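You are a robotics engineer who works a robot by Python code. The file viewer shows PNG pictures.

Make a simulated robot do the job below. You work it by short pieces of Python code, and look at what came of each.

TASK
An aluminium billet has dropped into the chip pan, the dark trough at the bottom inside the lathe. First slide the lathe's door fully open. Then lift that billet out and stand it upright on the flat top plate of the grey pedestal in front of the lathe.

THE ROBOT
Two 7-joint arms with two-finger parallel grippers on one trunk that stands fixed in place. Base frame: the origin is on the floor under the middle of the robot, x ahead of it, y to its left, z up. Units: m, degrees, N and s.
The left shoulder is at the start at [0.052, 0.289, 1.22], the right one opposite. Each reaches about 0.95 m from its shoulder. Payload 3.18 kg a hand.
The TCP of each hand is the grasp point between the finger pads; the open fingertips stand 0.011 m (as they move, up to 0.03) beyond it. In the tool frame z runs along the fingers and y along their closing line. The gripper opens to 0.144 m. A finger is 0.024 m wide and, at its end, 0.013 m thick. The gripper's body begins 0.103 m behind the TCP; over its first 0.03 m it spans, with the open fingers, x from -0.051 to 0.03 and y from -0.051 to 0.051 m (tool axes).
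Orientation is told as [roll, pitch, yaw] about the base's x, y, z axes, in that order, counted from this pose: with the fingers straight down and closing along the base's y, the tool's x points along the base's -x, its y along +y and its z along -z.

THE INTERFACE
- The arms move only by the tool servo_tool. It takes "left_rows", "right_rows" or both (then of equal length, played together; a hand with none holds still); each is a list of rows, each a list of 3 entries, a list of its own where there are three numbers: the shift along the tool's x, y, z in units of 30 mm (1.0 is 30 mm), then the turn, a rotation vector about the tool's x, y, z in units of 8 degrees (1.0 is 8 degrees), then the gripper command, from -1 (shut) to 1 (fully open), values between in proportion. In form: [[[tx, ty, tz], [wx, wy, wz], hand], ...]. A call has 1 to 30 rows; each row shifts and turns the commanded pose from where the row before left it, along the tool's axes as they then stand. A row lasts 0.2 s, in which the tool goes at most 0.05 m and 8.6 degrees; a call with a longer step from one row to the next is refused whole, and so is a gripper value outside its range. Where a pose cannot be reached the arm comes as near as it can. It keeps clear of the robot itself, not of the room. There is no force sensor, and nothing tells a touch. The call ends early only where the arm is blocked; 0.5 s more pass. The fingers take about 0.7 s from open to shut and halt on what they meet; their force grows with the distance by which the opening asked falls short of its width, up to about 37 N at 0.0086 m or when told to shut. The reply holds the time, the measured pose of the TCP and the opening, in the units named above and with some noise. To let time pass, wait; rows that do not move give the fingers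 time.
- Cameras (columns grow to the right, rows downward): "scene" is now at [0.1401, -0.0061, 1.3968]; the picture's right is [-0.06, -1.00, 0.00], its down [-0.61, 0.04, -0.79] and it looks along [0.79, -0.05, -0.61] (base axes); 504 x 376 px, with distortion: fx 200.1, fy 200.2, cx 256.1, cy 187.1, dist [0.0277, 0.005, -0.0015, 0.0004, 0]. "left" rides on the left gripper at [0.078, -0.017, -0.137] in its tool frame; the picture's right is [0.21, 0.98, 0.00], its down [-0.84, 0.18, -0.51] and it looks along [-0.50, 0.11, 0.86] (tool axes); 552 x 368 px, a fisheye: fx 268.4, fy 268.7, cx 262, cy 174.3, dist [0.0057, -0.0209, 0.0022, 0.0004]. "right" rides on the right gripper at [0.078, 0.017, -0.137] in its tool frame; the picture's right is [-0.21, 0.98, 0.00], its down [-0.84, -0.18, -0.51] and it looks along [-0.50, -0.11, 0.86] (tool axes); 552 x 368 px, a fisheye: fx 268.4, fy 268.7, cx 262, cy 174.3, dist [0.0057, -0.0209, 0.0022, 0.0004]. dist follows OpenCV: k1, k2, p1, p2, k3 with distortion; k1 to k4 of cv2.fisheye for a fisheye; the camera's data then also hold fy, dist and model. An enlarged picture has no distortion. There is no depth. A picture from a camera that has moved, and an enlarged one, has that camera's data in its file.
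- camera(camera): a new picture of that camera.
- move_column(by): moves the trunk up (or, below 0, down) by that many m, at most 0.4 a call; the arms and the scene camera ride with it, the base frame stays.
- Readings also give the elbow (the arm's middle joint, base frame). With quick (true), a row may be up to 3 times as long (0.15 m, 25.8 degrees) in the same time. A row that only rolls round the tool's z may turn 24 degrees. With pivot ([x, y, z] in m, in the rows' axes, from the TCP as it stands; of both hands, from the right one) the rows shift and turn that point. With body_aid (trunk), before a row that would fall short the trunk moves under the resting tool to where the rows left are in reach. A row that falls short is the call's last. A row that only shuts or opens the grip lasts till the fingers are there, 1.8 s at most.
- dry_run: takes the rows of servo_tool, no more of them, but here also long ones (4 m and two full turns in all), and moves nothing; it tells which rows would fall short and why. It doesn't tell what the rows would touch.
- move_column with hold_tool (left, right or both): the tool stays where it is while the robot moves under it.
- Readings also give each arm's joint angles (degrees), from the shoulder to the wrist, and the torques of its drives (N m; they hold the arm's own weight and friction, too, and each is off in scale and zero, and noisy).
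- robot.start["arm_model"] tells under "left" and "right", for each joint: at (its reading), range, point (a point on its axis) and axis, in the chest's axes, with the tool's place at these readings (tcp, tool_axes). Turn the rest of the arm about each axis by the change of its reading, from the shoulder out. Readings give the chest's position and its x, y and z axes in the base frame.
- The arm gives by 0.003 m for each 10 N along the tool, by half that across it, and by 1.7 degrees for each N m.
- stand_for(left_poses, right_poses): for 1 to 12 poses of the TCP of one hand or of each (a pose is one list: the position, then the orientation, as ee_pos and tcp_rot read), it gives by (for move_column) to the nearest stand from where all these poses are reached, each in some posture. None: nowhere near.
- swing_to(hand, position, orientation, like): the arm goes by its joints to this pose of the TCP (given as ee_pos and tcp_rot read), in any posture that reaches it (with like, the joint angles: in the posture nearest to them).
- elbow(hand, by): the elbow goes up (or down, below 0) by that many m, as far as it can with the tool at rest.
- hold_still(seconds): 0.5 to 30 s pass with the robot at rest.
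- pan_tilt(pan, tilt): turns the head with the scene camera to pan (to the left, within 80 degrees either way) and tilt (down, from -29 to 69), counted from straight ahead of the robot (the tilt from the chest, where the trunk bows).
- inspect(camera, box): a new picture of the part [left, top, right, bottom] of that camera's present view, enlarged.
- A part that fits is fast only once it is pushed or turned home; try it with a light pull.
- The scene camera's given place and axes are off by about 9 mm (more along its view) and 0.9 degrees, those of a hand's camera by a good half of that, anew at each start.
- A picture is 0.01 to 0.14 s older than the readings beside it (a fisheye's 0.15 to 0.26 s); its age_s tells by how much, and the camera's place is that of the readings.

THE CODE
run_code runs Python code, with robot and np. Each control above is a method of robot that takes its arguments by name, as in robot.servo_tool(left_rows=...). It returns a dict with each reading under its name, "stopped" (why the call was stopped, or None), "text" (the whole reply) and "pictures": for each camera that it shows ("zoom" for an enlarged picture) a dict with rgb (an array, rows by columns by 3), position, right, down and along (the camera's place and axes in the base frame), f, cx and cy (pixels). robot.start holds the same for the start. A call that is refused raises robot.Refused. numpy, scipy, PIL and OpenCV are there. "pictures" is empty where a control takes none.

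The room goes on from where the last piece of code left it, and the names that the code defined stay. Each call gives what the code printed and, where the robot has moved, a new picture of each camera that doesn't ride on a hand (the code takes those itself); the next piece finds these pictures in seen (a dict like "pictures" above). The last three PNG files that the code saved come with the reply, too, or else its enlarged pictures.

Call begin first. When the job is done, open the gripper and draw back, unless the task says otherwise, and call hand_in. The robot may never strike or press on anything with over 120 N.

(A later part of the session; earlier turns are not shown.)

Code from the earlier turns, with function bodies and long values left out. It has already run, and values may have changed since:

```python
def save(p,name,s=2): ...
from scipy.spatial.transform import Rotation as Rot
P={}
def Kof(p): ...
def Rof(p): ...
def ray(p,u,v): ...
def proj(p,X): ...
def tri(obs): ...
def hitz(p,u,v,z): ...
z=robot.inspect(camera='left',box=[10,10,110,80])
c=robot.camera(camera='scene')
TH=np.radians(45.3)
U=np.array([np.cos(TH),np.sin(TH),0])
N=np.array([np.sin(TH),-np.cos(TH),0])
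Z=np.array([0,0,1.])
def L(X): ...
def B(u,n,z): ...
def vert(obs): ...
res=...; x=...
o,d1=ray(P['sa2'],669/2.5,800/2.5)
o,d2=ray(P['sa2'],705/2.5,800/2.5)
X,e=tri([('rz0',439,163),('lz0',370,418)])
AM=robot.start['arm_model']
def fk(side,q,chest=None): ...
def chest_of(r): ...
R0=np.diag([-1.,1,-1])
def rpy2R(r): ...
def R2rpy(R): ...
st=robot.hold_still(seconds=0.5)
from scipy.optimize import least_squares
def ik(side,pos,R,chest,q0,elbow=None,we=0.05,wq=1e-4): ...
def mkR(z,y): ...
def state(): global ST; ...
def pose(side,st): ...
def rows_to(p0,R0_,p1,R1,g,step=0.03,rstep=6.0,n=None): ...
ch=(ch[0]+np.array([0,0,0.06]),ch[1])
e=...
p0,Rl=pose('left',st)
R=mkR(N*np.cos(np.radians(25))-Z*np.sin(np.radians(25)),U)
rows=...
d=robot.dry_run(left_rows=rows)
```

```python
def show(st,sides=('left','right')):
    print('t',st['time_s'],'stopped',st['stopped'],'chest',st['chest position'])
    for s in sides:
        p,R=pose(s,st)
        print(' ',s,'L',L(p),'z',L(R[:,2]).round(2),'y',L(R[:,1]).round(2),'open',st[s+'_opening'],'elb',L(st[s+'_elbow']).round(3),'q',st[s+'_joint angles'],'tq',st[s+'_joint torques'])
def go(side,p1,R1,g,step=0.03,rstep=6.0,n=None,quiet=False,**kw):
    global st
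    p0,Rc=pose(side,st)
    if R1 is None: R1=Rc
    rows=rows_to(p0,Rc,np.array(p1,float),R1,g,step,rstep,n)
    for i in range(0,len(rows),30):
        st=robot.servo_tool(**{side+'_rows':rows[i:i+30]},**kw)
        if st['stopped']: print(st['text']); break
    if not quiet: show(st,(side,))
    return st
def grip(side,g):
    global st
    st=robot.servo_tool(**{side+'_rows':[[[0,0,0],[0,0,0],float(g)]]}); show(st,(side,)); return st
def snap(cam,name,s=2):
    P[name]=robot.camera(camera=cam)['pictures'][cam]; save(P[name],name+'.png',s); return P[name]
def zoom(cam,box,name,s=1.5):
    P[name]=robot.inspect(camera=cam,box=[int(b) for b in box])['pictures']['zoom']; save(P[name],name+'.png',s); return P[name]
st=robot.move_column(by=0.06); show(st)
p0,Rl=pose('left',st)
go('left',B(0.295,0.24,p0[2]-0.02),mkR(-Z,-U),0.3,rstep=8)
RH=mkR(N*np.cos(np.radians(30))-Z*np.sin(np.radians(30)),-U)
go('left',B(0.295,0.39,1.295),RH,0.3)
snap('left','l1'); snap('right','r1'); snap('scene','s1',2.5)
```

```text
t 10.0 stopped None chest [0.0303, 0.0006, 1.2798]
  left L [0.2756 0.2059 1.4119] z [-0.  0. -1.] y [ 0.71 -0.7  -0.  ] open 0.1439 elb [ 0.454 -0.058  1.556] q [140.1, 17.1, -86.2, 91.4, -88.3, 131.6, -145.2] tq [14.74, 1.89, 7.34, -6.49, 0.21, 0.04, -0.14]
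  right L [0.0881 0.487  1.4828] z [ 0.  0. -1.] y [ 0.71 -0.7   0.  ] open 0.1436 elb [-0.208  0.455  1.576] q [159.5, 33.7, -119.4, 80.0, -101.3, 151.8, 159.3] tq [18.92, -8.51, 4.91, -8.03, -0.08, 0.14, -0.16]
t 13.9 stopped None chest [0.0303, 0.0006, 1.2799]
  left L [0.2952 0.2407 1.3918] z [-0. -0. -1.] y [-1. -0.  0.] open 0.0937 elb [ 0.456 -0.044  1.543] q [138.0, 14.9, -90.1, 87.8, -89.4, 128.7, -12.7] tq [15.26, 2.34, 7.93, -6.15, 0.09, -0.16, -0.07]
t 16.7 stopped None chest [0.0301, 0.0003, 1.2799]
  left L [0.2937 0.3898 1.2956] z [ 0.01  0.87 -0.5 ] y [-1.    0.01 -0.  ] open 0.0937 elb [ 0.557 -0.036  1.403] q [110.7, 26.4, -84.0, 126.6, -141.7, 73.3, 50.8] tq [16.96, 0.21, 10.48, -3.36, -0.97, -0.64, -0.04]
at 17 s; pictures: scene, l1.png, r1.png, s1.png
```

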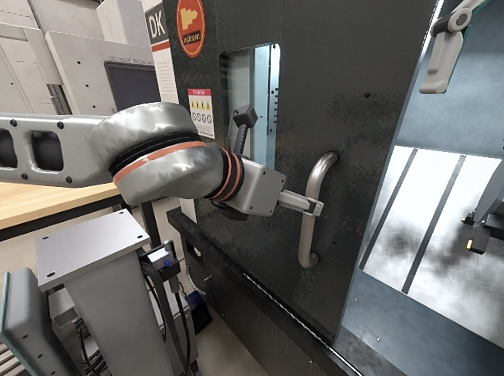

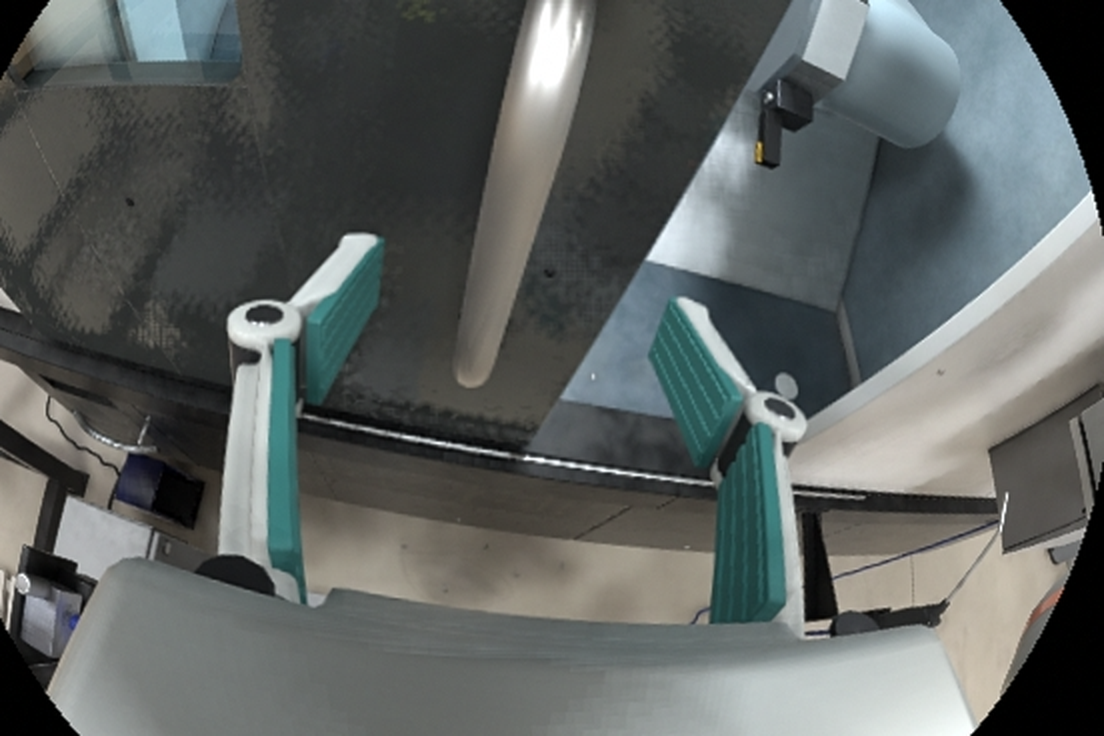

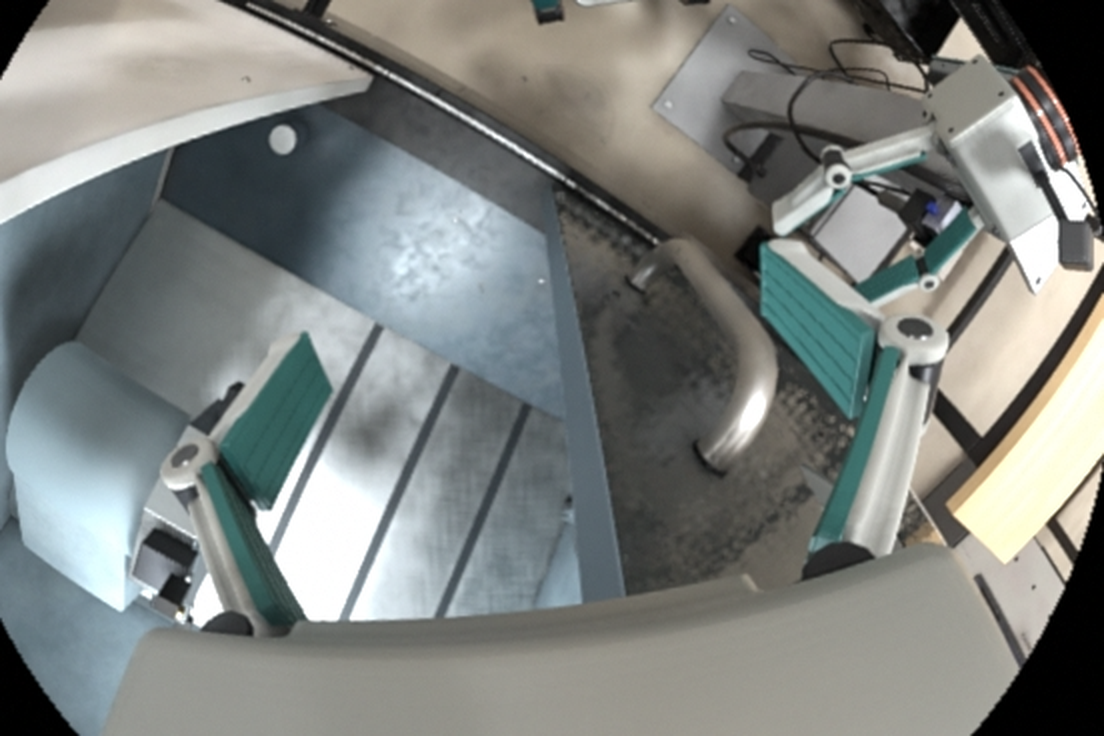

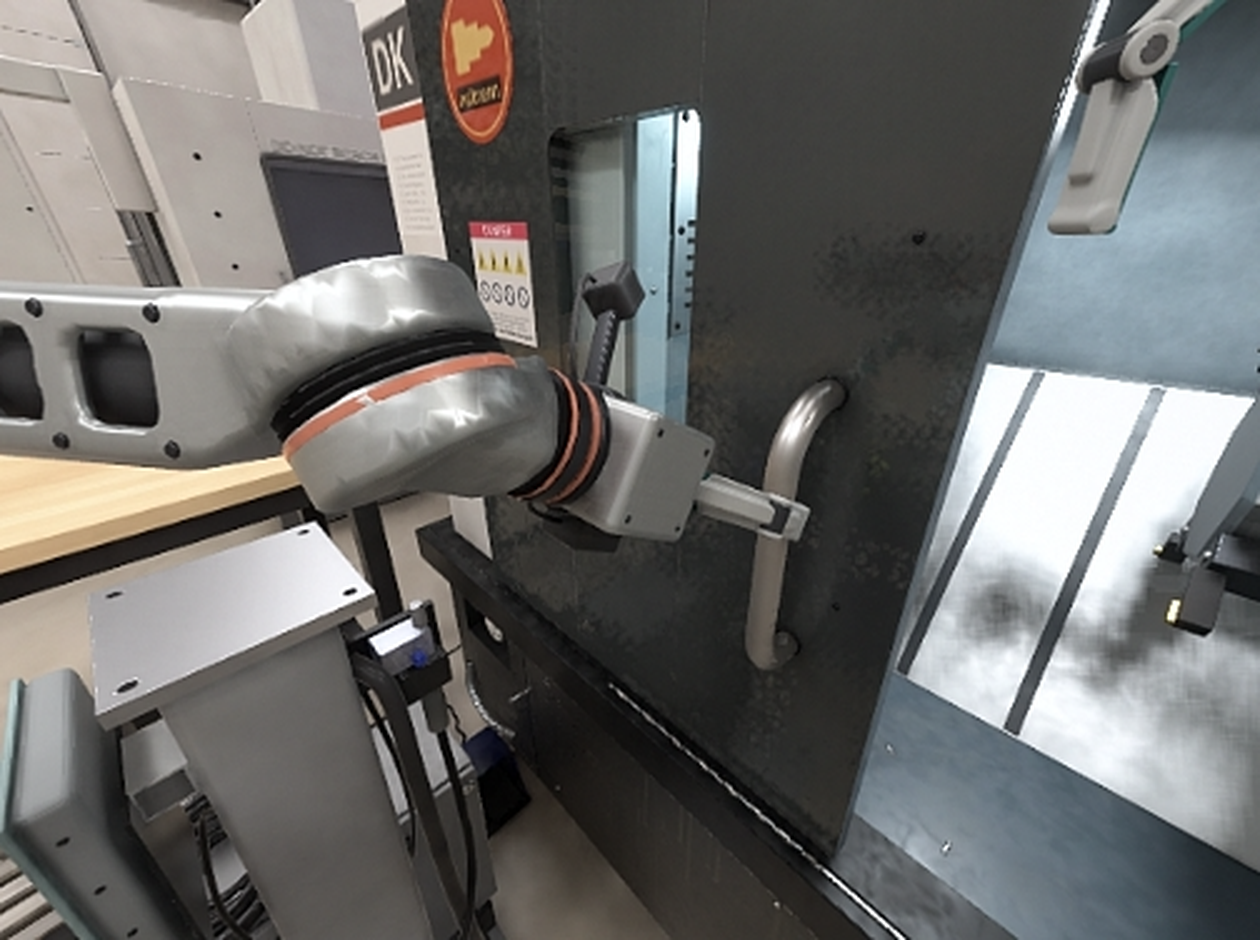

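```python
x,res=vert([('l1',516/2,200/2),('l1',487/2,320/2),('r1',735/2,310/2),('r0',762/2,352/2),('l0',250/2,412/2),('s1',770/2.5,560/2.5)]); print(L([*x,0]),res)
for z in (1.1,1.2,1.25): print(proj(P['l1'],B(0.295,0.484,z))*2)
X,e=tri([('rz0',297,324),('l1',786/2,385/2),('r1',283/2,139/2)]);print('billet',e,L(X))
go('left',B(0.295,0.488,1.24),RH,0.3,step=0.02)
snap('left','l2'); snap('right','r2')
```

```text
[0.2983 0.4855 0.    ] [-2.14628305e-03 -2.16353255e-03 -1.32638673e-03  5.93692778e-05
  5.49481108e-03 -7.95648821e-04]
[484.63837199 365.11622947]
[506.72306779 281.28091554]
[523.47574882 219.16832298]
billet [0.0039, 0.008, 0.0041] [-0.2481  0.7327  0.7379]
t 18.4 stopped None chest [0.0301, 0.0007, 1.2799]
  left L [0.2949 0.4878 1.2403] z [-0.    0.87 -0.5 ] y [-1. -0. -0.] open 0.0937 elb [0.534 0.034 1.356] q [102.3, 15.7, -88.6, 110.8, -148.3, 66.3, 49.1] tq [19.88, 1.37, 11.9, -1.86, -0.89, -0.77, -0.06]
at 18 s; pictures: scene, l2.png, r2.png
```

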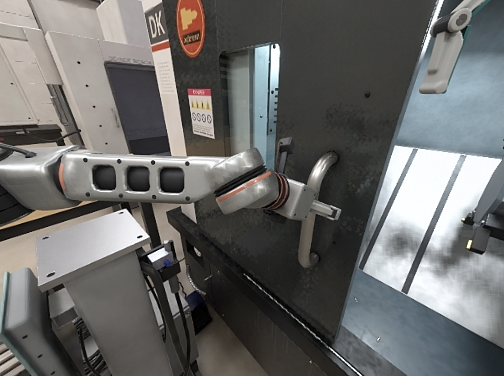

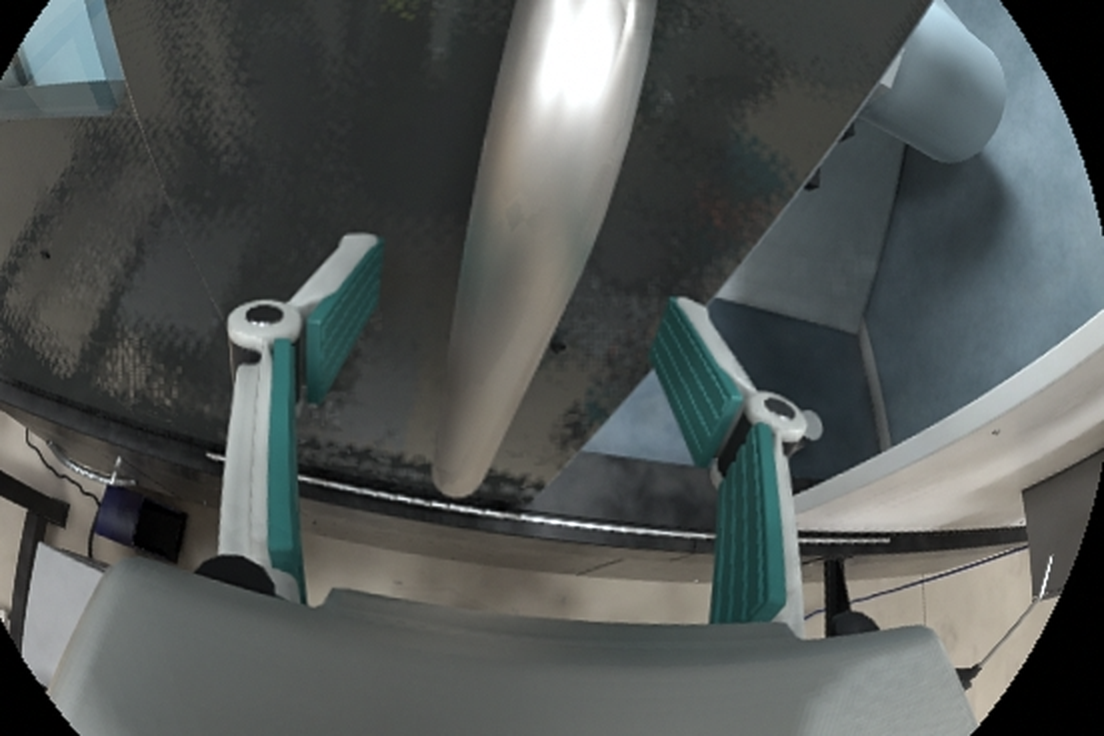

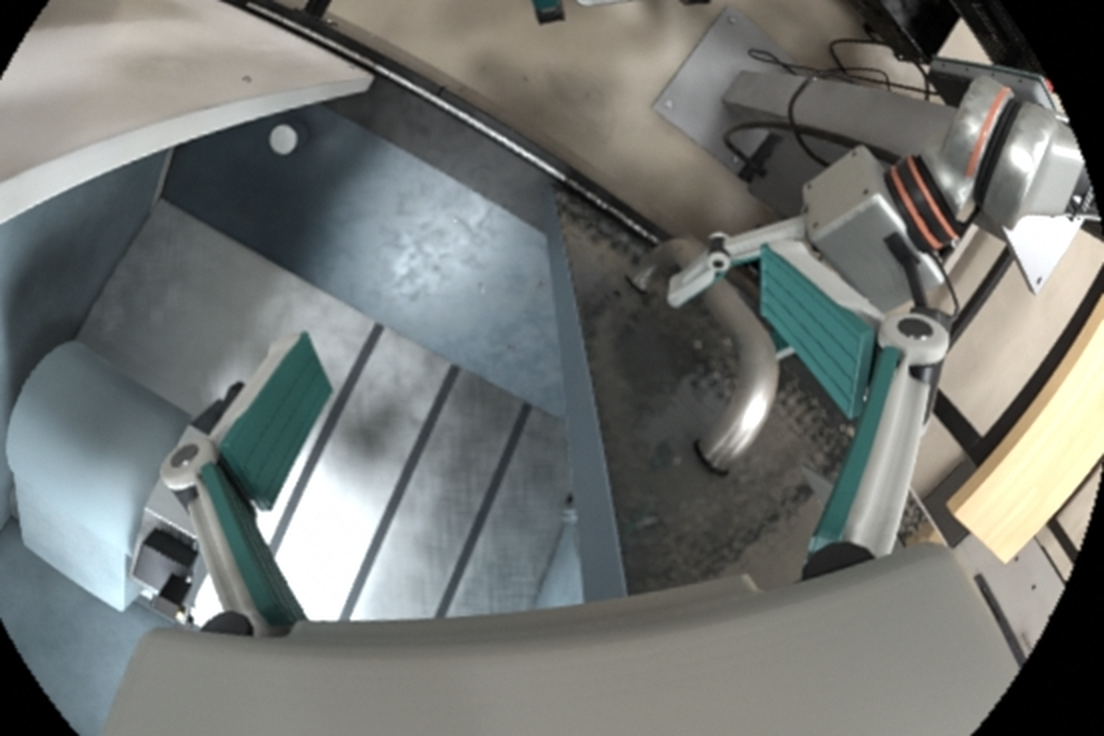

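```python
st=robot.elbow(hand='left',by=0.06); show(st,('left',))
go('left',B(0.296,0.490,1.24),RH,0.3,quiet=True)
grip('left',-1)
def wrench(side,st,tq0):
    t,R,pts,ax=fk(side,st[side+'_joint angles'],chest_of(st))
    J=np.array([np.cross(ax[i],t-pts[i]) for i in range(7)])
    return np.linalg.lstsq(J,np.array(st[side+'_joint torques'])-tq0,rcond=None)[0]
tq0=np.array(st['left_joint torques'])
ucmd=0.296
def slide(du,nrows=1):
    global st,ucmd
    rows=[[(RH.T@(U*du/nrows)/0.03).tolist(),[0,0,0],-1.0] for _ in range(nrows)]
    st=robot.servo_tool(left_rows=rows); ucmd+=du
    p,R=pose('left',st); l_=L(p)
    print(round(ucmd,3),l_,'lag',round(ucmd-l_[0],4),'open',st['left_opening'],'rot',np.degrees(Rot.from_matrix(R@RH.T).as_rotvec()).round(1),'F',L(wrench('left',st,tq0)).round(0),'elbz',st['left_elbow'][2],st['stopped'])
    return ucmd-l_[0]
for i in range(6):
    lag=slide(0.008)
    if lag>0.008 or st['stopped']: break
snap('left','l3')
```

```text
t 19.3 stopped None chest [0.0299, 0.0004, 1.2794]
  left L [0.2949 0.4876 1.2406] z [-0.    0.87 -0.5 ] y [-1.   -0.01 -0.  ] open 0.0937 elb [0.522 0.024 1.411] q [112.3, 15.2, -98.7, 110.9, -144.3, 56.7, 60.6] tq [19.73, 1.42, 11.14, -3.56, -0.68, -0.64, -0.07]
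t 21.1 stopped None chest [0.0307, 0.0011, 1.2793]
  left L [0.3005 0.4908 1.2392] z [ 0.    0.87 -0.5 ] y [-1.  0.  0.] open 0.0286 elb [0.522 0.026 1.411] q [112.1, 15.3, -98.8, 110.3, -144.0, 56.5, 60.2] tq [19.18, -2.3, 13.1, -0.72, -0.39, -1.66, 0.05]
0.304 [0.3005 0.4908 1.2392] lag 0.0035 open 0.0286 rot [-0.1 -0.1  0. ] F [11. -2. -1.] elbz 1.4089 None
0.312 [0.3028 0.4902 1.2393] lag 0.0092 open 0.0286 rot [-0.1 -0.1 -0.1] F [20. -4.  1.] elbz 1.4066 None
at 23 s; pictures: scene, l3.png
```

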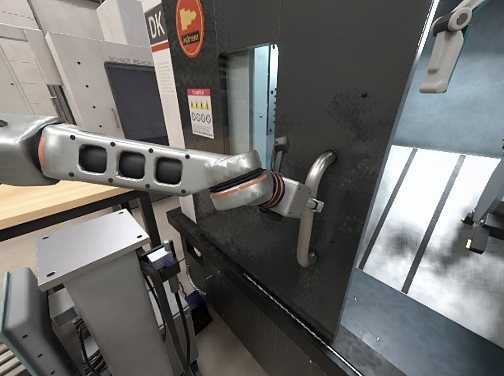

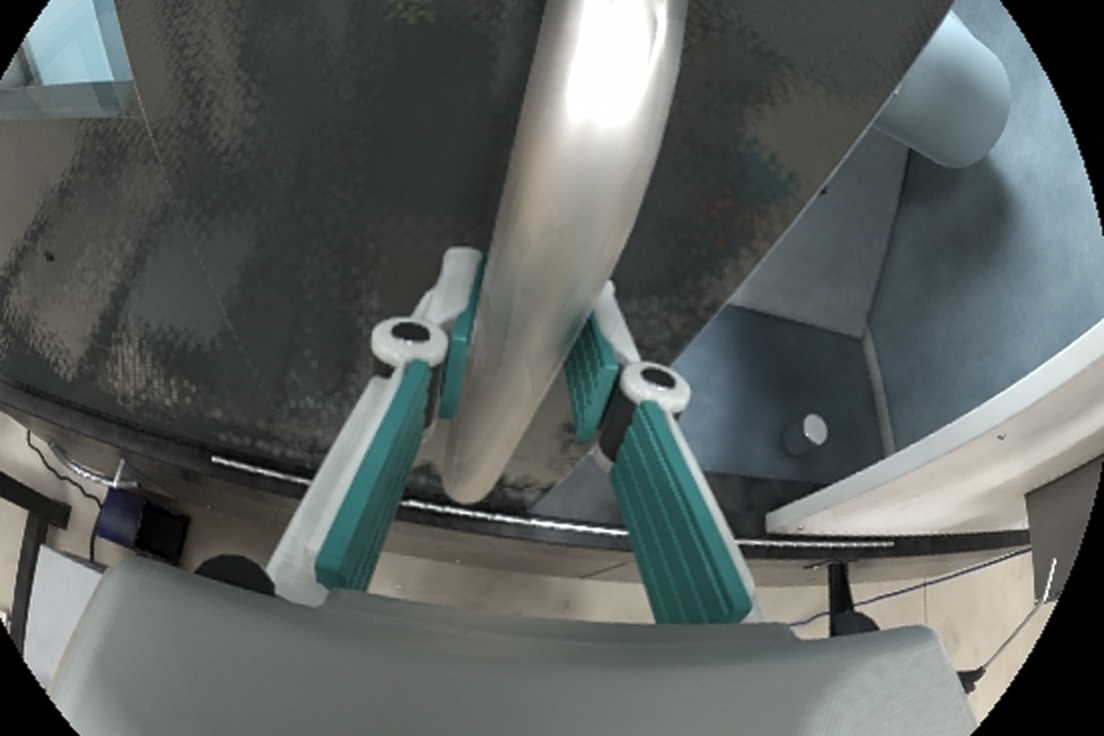

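```python
def Fu(): return L(wrench('left',st,tq0))[0]
for i in range(8):
    lag=slide(0.006)
    if Fu()>55 or st['stopped']: break
snap('left','l4')
```

```text
0.318 [0.3103 0.4897 1.2391] lag 0.0077 open 0.0286 rot [-0.   0.  -0.2] F [18. -3.  0.] elbz 1.4064 None
0.324 [0.315  0.4899 1.2377] lag 0.009 open 0.0286 rot [-0.1  0.1 -0.5] F [18. -4.  0.] elbz 1.4053 None
0.33 [0.3216 0.4898 1.2393] lag 0.0084 open 0.0286 rot [-0.1  0.1 -0.6] F [18. -4.  1.] elbz 1.4035 None
0.336 [0.3277 0.4904 1.2396] lag 0.0083 open 0.0286 rot [-0.1  0.1 -0.7] F [18. -5.  1.] elbz 1.4009 None
0.342 [0.3327 0.491  1.2391] lag 0.0093 open 0.0286 rot [-0.   0.  -0.6] F [18. -4.  1.] elbz 1.3989 None
0.348 [0.3385 0.4898 1.2403] lag 0.0095 open 0.0286 rot [-0.   0.  -0.6] F [18. -3.  0.] elbz 1.4042 None
0.354 [0.3464 0.4909 1.239 ] lag 0.0076 open 0.0286 rot [-0.1 -0.1 -0.5] F [17. -3.  1.] elbz 1.4033 None
0.36 [0.3506 0.4897 1.2381] lag 0.0094 open 0.0286 rot [-0.1 -0.1 -0.5] F [18. -3.  1.] elbz 1.4011 None
at 29 s; pictures: scene, l4.png
```

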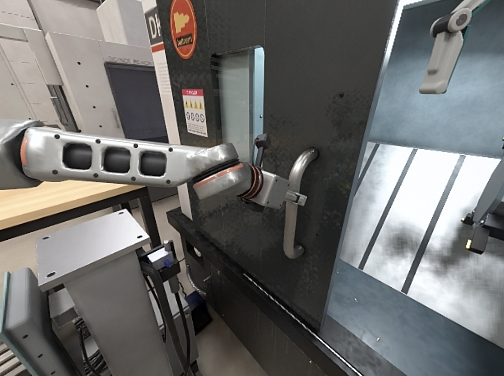

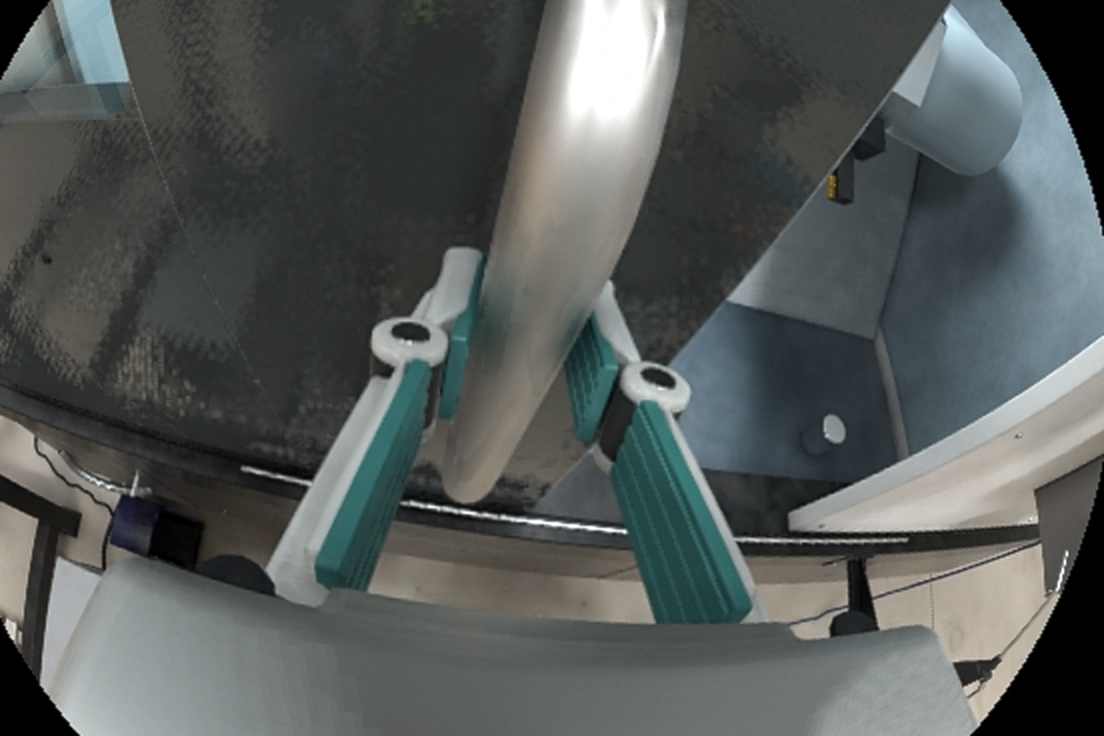

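```python
zoom('left',[370,170,470,270],'lz4')
for i in range(22):
    lag=slide(0.010,2)
    if Fu()>32 or lag>0.015 or st['stopped'] or st['left_elbow'][2]<1.33: break
snap('left','l5')
```

```text
0.37 [0.3618 0.4911 1.2383] lag 0.0082 open 0.0286 rot [-0.   0.  -0.7] F [16. -4.  0.] elbz 1.3986 None
0.38 [0.3731 0.4901 1.2397] lag 0.0069 open 0.0286 rot [-0.   0.  -0.7] F [15. -5.  1.] elbz 1.3943 None
0.39 [0.3825 0.4904 1.2388] lag 0.0075 open 0.0286 rot [-0.   0.  -0.7] F [16. -3.  1.] elbz 1.3963 None
0.4 [0.3917 0.4911 1.2395] lag 0.0083 open 0.0286 rot [-0.   0.  -0.8] F [16. -3.  2.] elbz 1.3929 None
0.41 [0.4026 0.4913 1.2396] lag 0.0074 open 0.0286 rot [-0.   0.  -0.8] F [15. -4.  1.] elbz 1.3899 None
0.42 [0.4111 0.4906 1.2388] lag 0.0089 open 0.0286 rot [-0.   0.  -0.8] F [16. -3.  2.] elbz 1.3924 None
0.43 [0.4223 0.4914 1.2398] lag 0.0077 open 0.0286 rot [-0.   0.  -0.8] F [15. -4.  2.] elbz 1.3931 None
0.44 [0.4324 0.4914 1.239 ] lag 0.0076 open 0.0286 rot [-0.   0.  -0.8] F [15. -2.  2.] elbz 1.3891 None
0.45 [0.4425 0.4912 1.2397] lag 0.0075 open 0.0286 rot [-0.   0.  -0.8] F [15. -4.  2.] elbz 1.3896 None
0.46 [0.4511 0.4907 1.2402] lag 0.0089 open 0.0286 rot [-0.   0.  -0.8] F [15. -3.  3.] elbz 1.3897 None
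0.47 [0.4624 0.4909 1.2392] lag 0.0076 open 0.0286 rot [-0.   0.  -0.7] F [14. -3.  4.] elbz 1.3847 None
0.48 [0.4725 0.4909 1.2391] lag 0.0075 open 0.0286 rot [-0.1  0.1 -0.8] F [14. -3.  4.] elbz 1.3849 None
0.49 [0.4822 0.4909 1.2393] lag 0.0078 open 0.0286 rot [-0.1  0.1 -0.8] F [14. -4.  3.] elbz 1.3848 None
0.5 [0.4935 0.491  1.2391] lag 0.0065 open 0.0286 rot [ 0.   0.1 -0.6] F [13. -4.  3.] elbz 1.3793 None
0.51 [0.5022 0.4919 1.2397] lag 0.0078 open 0.0286 rot [ 0.   0.1 -0.6] F [14. -5.  4.] elbz 1.38 None
0.52 [0.5127 0.4912 1.2383] lag 0.0073 open 0.0286 rot [-0.   0.1 -0.8] F [13. -4.  4.] elbz 1.3774 None
0.53 [0.5227 0.4915 1.2395] lag 0.0073 open 0.0286 rot [-0.   0.  -0.6] F [13. -4.  2.] elbz 1.3781 None
0.54 [0.5312 0.4907 1.239 ] lag 0.0088 open 0.0286 rot [-0.   0.1 -0.7] F [13. -2.  5.] elbz 1.3798 None
0.55 [0.5402 0.491  1.2397] lag 0.0098 open 0.0286 rot [-0.   0.2 -0.8] F [13. -3.  3.] elbz 1.3715 None
0.56 [0.5514 0.4908 1.239 ] lag 0.0086 open 0.0286 rot [-0.   0.2 -0.8] F [12. -4.  3.] elbz 1.3698 None
0.57 [0.563  0.4925 1.2404] lag 0.007 open 0.0286 rot [ 0.   0.1 -0.7] F [12. -4.  4.] elbz 1.3646 None
0.58 [0.5722 0.4913 1.24  ] lag 0.0078 open 0.0286 rot [ 0.   0.1 -0.7] F [12. -4.  4.] elbz 1.3605 None
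at 49 s; pictures: scene, lz4.png, l5.png
```

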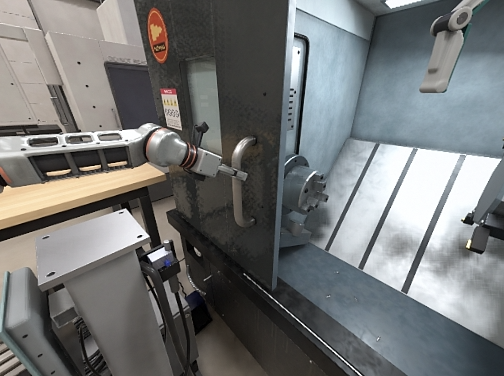

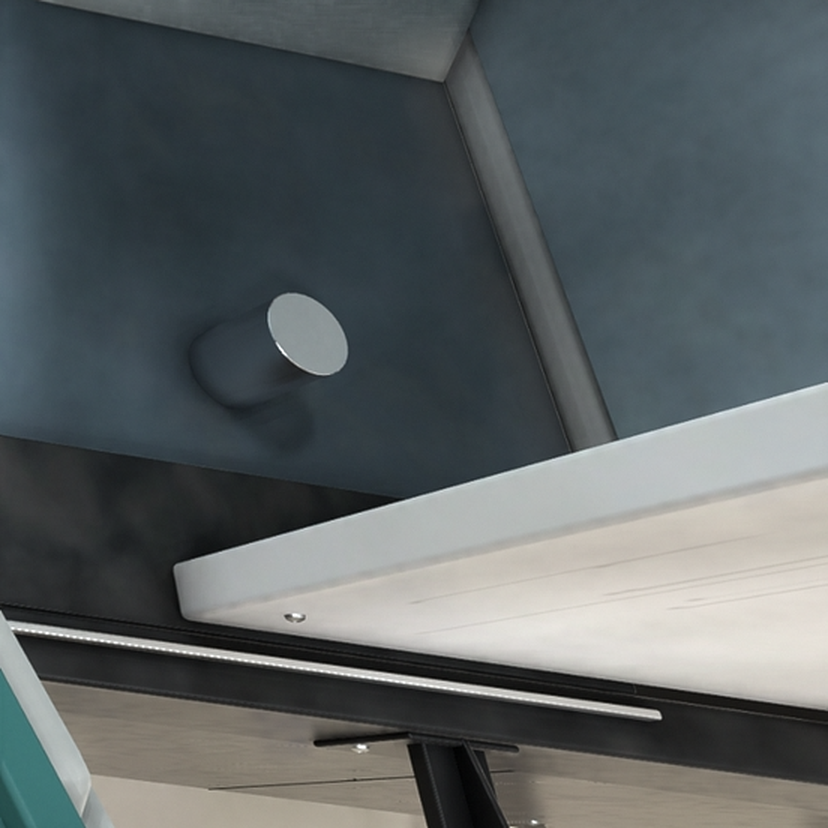

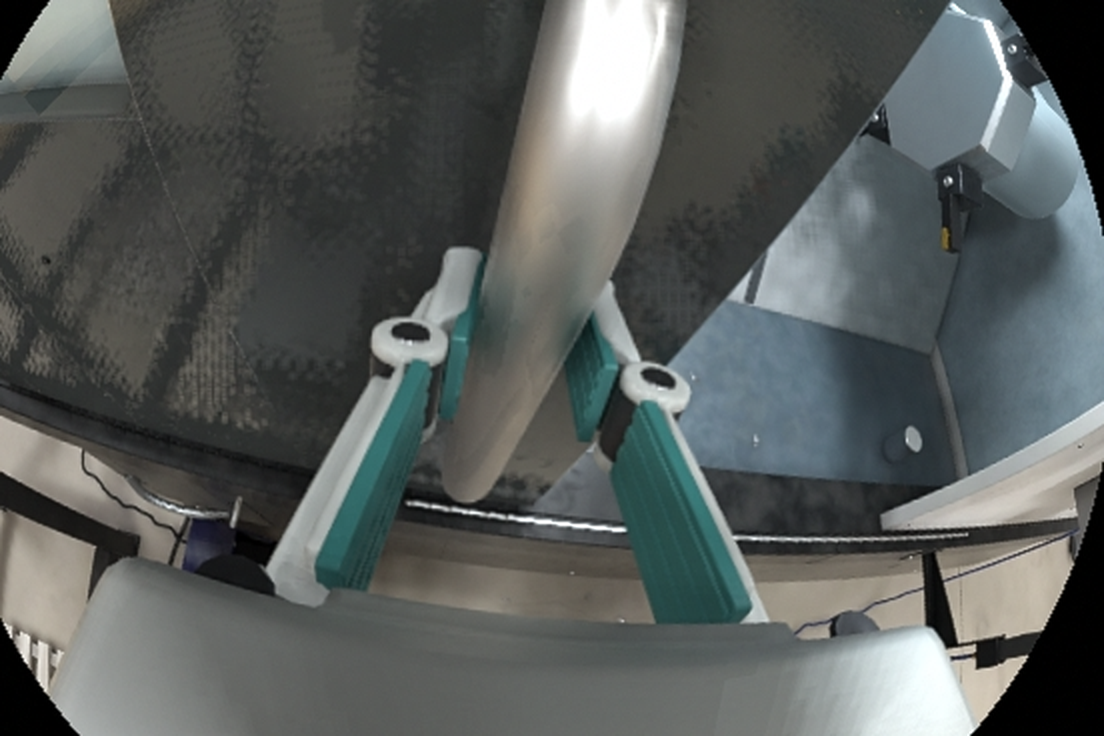

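```python
zoom('left',[410,170,510,270],'lz5')
show(st,('left',))
for i in range(16):
    lag=slide(0.010,2)
    if Fu()>27 or lag>0.015 or st['stopped'] or st['left_elbow'][2]<1.32: break
show(st,('left',))
snap('left','l6')
```

```text
t 49.0 stopped None chest [0.0306, -0.0014, 1.2802]
  left L [0.5722 0.4913 1.24  ] z [-0.01  0.87 -0.5 ] y [-1.   -0.01  0.  ] open 0.0286 elb [ 0.578 -0.063  1.36 ] q [105.7, 32.4, -100.7, 84.3, -94.5, 34.4, 1.8] tq [24.46, 5.62, 9.83, -7.98, -1.44, -0.87, 0.17]
0.59 [0.5828 0.4915 1.2399] lag 0.0072 open 0.0286 rot [ 0.   0.1 -0.7] F [12. -5.  3.] elbz 1.3573 None
0.6 [0.5935 0.4904 1.2385] lag 0.0065 open 0.0286 rot [ 0.1  0.2 -0.7] F [11. -4.  4.] elbz 1.3536 None
0.61 [0.6029 0.4912 1.2399] lag 0.0071 open 0.0286 rot [ 0.1  0.2 -0.7] F [11. -5.  3.] elbz 1.3494 None
0.62 [0.6128 0.4906 1.2394] lag 0.0072 open 0.0286 rot [ 0.1  0.2 -0.7] F [11. -5.  4.] elbz 1.3463 None
0.63 [0.6228 0.4917 1.2392] lag 0.0072 open 0.0286 rot [ 0.1  0.2 -0.7] F [10. -5.  4.] elbz 1.3442 None
0.64 [0.6328 0.4915 1.2401] lag 0.0072 open 0.0286 rot [ 0.1  0.2 -0.7] F [10. -5.  5.] elbz 1.3413 None
0.65 [0.6426 0.4917 1.2402] lag 0.0074 open 0.0286 rot [ 0.1  0.2 -0.7] F [10. -7.  4.] elbz 1.3376 None
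0.66 [0.6503 0.4934 1.2386] lag 0.0097 open 0.0286 rot [ 0.   0.2 -0.8] F [13. -3.  6.] elbz 1.3323 None
0.67 [0.6504 0.4934 1.2387] lag 0.0196 open 0.0286 rot [ 0.   0.2 -0.8] F [27. -3.  7.] elbz 1.3325 None
t 57.1 stopped None chest [0.0272, -0.0028, 1.279]
  left L [0.6504 0.4934 1.2387] z [-0.01  0.86 -0.5 ] y [-1.   -0.01  0.  ] open 0.0286 elb [ 0.585 -0.05   1.332] q [99.6, 31.3, -93.2, 68.3, -81.0, 41.6, -25.2] tq [27.94, 16.05, 10.36, -16.43, -3.72, -4.56, -0.16]
at 57 s; pictures: scene, lz5.png, l6.png
```

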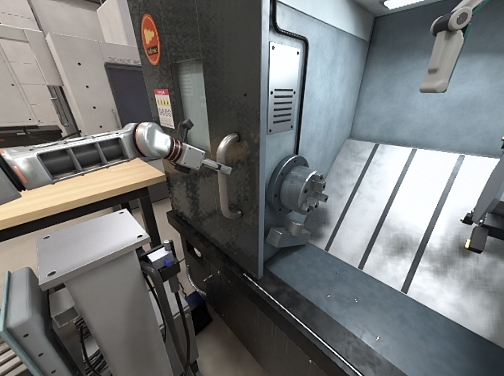

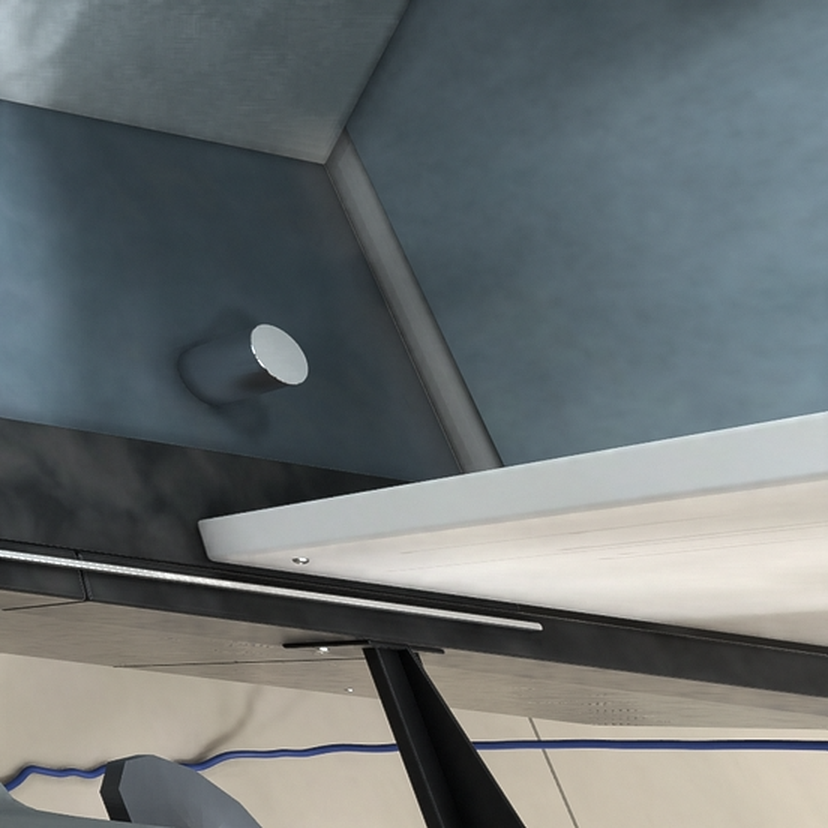

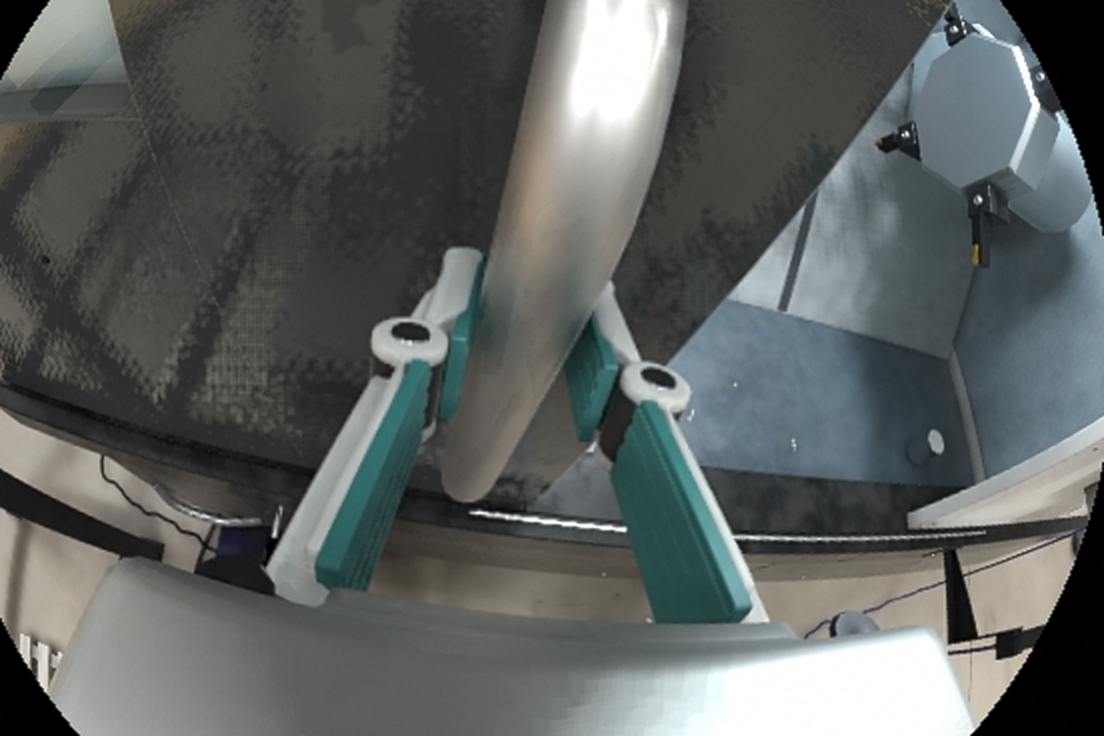

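```python
slide(0.008,2)
if L(st['left_ee_pos'])[0]<0.654:
    slide(-0.012,3); slide(-0.011,3)
    grip('left',0.2)
    snap('left','l7')
```

```text
0.678 [0.6505 0.4936 1.2386] lag 0.0275 open 0.0286 rot [-0.1  0.5 -1.6] F [40.  1.  8.] elbz 1.3304 None
0.666 [0.6504 0.4936 1.2386] lag 0.0156 open 0.0286 rot [-0.   0.5 -1.3] F [21. -4.  5.] elbz 1.33 None
0.655 [0.6503 0.4935 1.2386] lag 0.0047 open 0.0286 rot [-0.2  0.  -0.9] F [  3. -12.   5.] elbz 1.3316 None
t 60.8 stopped None chest [0.0296, 0.0004, 1.2798]
  left L [0.6547 0.4894 1.2385] z [-0.    0.87 -0.5 ] y [-1. -0.  0.] open 0.0869 elb [ 0.584 -0.054  1.333] q [100.0, 31.8, -93.6, 69.3, -82.1, 41.2, -23.5] tq [25.84, -0.96, 11.21, -0.74, 0.21, -1.1, -0.06]
at 61 s; pictures: scene, l7.png
```

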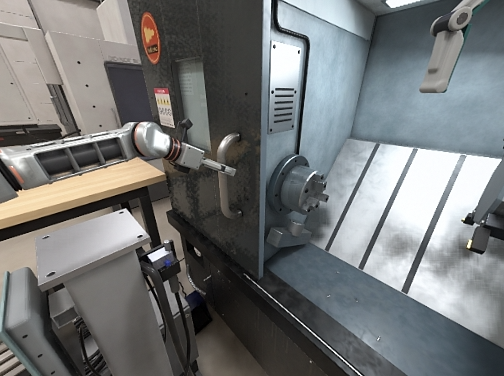

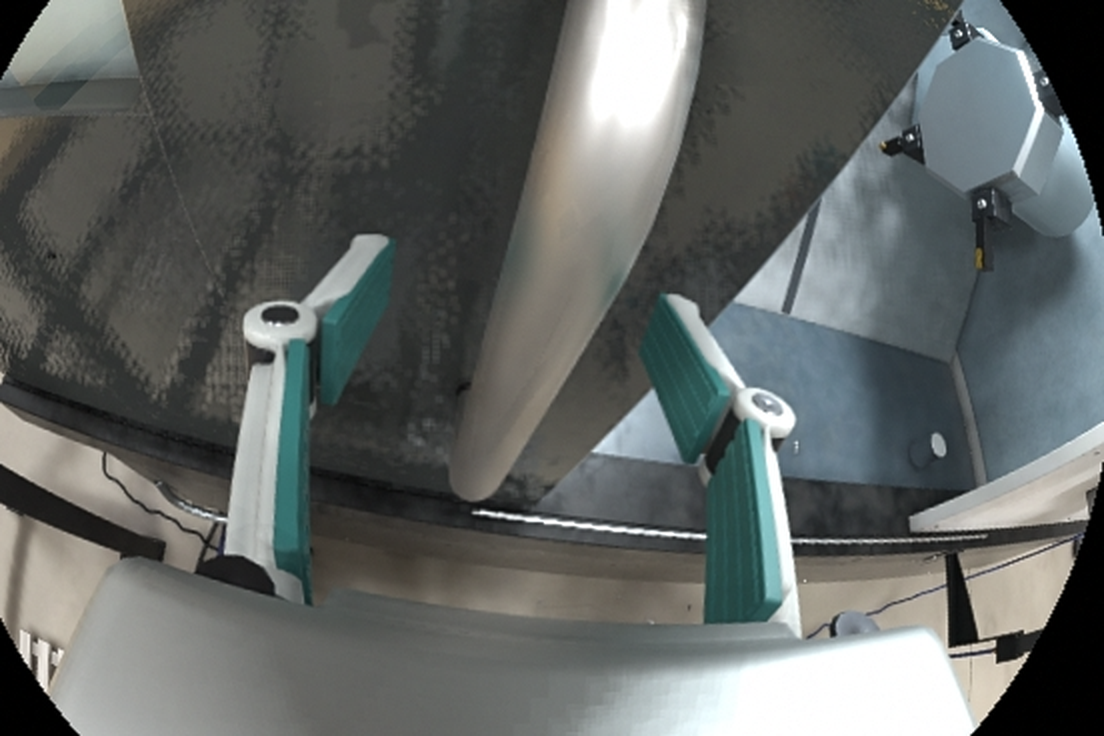

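```python
go('left',B(0.652,0.39,1.32),RH,0.2)
st=robot.elbow(hand='left',by=0.08)
go('left',B(0.40,0.39,1.36),RH,0.2)
X,e=tri([('rz0',297,324),('lz4',308/1.5,334/1.5),('lz5',279/1.5,355/1.5),('lz0',292,447)]);print('billet top',e,L(X))
X,e=tri([('lz4',308/1.5,334/1.5),('lz5',279/1.5,355/1.5),('lz0',292,447)]);print('billet top, left only',e,L(X))
X,e=tri([('rz0',495,195),('lz4',185/1.5,620/1.5),('lz5',209/1.5,561/1.5),('lz0',402,440)]);print('jamb front',e,L(X))
X,e=tri([('rz0',486,226),('lz4',174/1.5,566/1.5),('lz5',199/1.5,521/1.5),('lz0',396,450)]);print('jamb back',e,L(X))
X,e=tri([('r0',147/2,208/2),('lz4',444/1.5,83/1.5),('lz5',326/1.5,164/1.5),('lz0',124,413)]);print('pan back right corner',e,L(X))
X,e=tri([('l1',762/2,163/2),('l5',947/2,249/2),('l7',980/2,268/2),('s1',1170/2.5,622/2.5),('sa0',662/2.5,318/2.5)]);print('tool tip',e,L(X))
snap('left','l8'); snap('right','r8')
robot.pan_tilt(pan=-35,tilt=40); snap('scene','s8',2.5)
```

```text
t 62.4 stopped None chest [0.0298, 0.0, 1.28]
  left L [0.6525 0.3907 1.3211] z [-0.    0.87 -0.5 ] y [-1. -0. -0.] open 0.0869 elb [ 0.594 -0.152  1.376] q [110.8, 45.9, -95.1, 85.0, -82.7, 48.0, -19.8] tq [21.54, -3.53, 12.42, -2.11, 0.33, -0.98, -0.15]
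t 66.2 stopped None chest [0.03, 0.0003, 1.2802]
  left L [0.3995 0.3888 1.3601] z [ 0.    0.87 -0.5 ] y [-1.  0. -0.] open 0.0869 elb [ 0.39  -0.138  1.614] q [163.6, 16.7, -143.6, 115.6, -47.3, 3.6, 20.0] tq [12.82, 0.93, 5.96, -8.33, 0.13, -1.1, -0.14]
billet top [0.0058, 0.005, 0.0049, 0.0152] [-0.2588  0.7378  0.726 ]
billet top, left only [0.0073, 0.005, 0.0122] [-0.2734  0.7473  0.7129]
jamb front [0.0044, 0.0053, 0.0057, 0.0147] [-0.1685  0.5711  0.6904]
jamb back [0.0059, 0.0042, 0.0042, 0.0129] [-0.1658  0.5974  0.6926]
pan back right corner [0.008, 0.0079, 0.0069, 0.0222] [-0.5041  1.0072  0.6563]
tool tip [0.004, 0.0038, 0.0029, 0.0017, 0.0047] [-0.0043  0.8516  1.0726]
at 68 s; pictures: scene, l8.png, r8.png, s8.png
```

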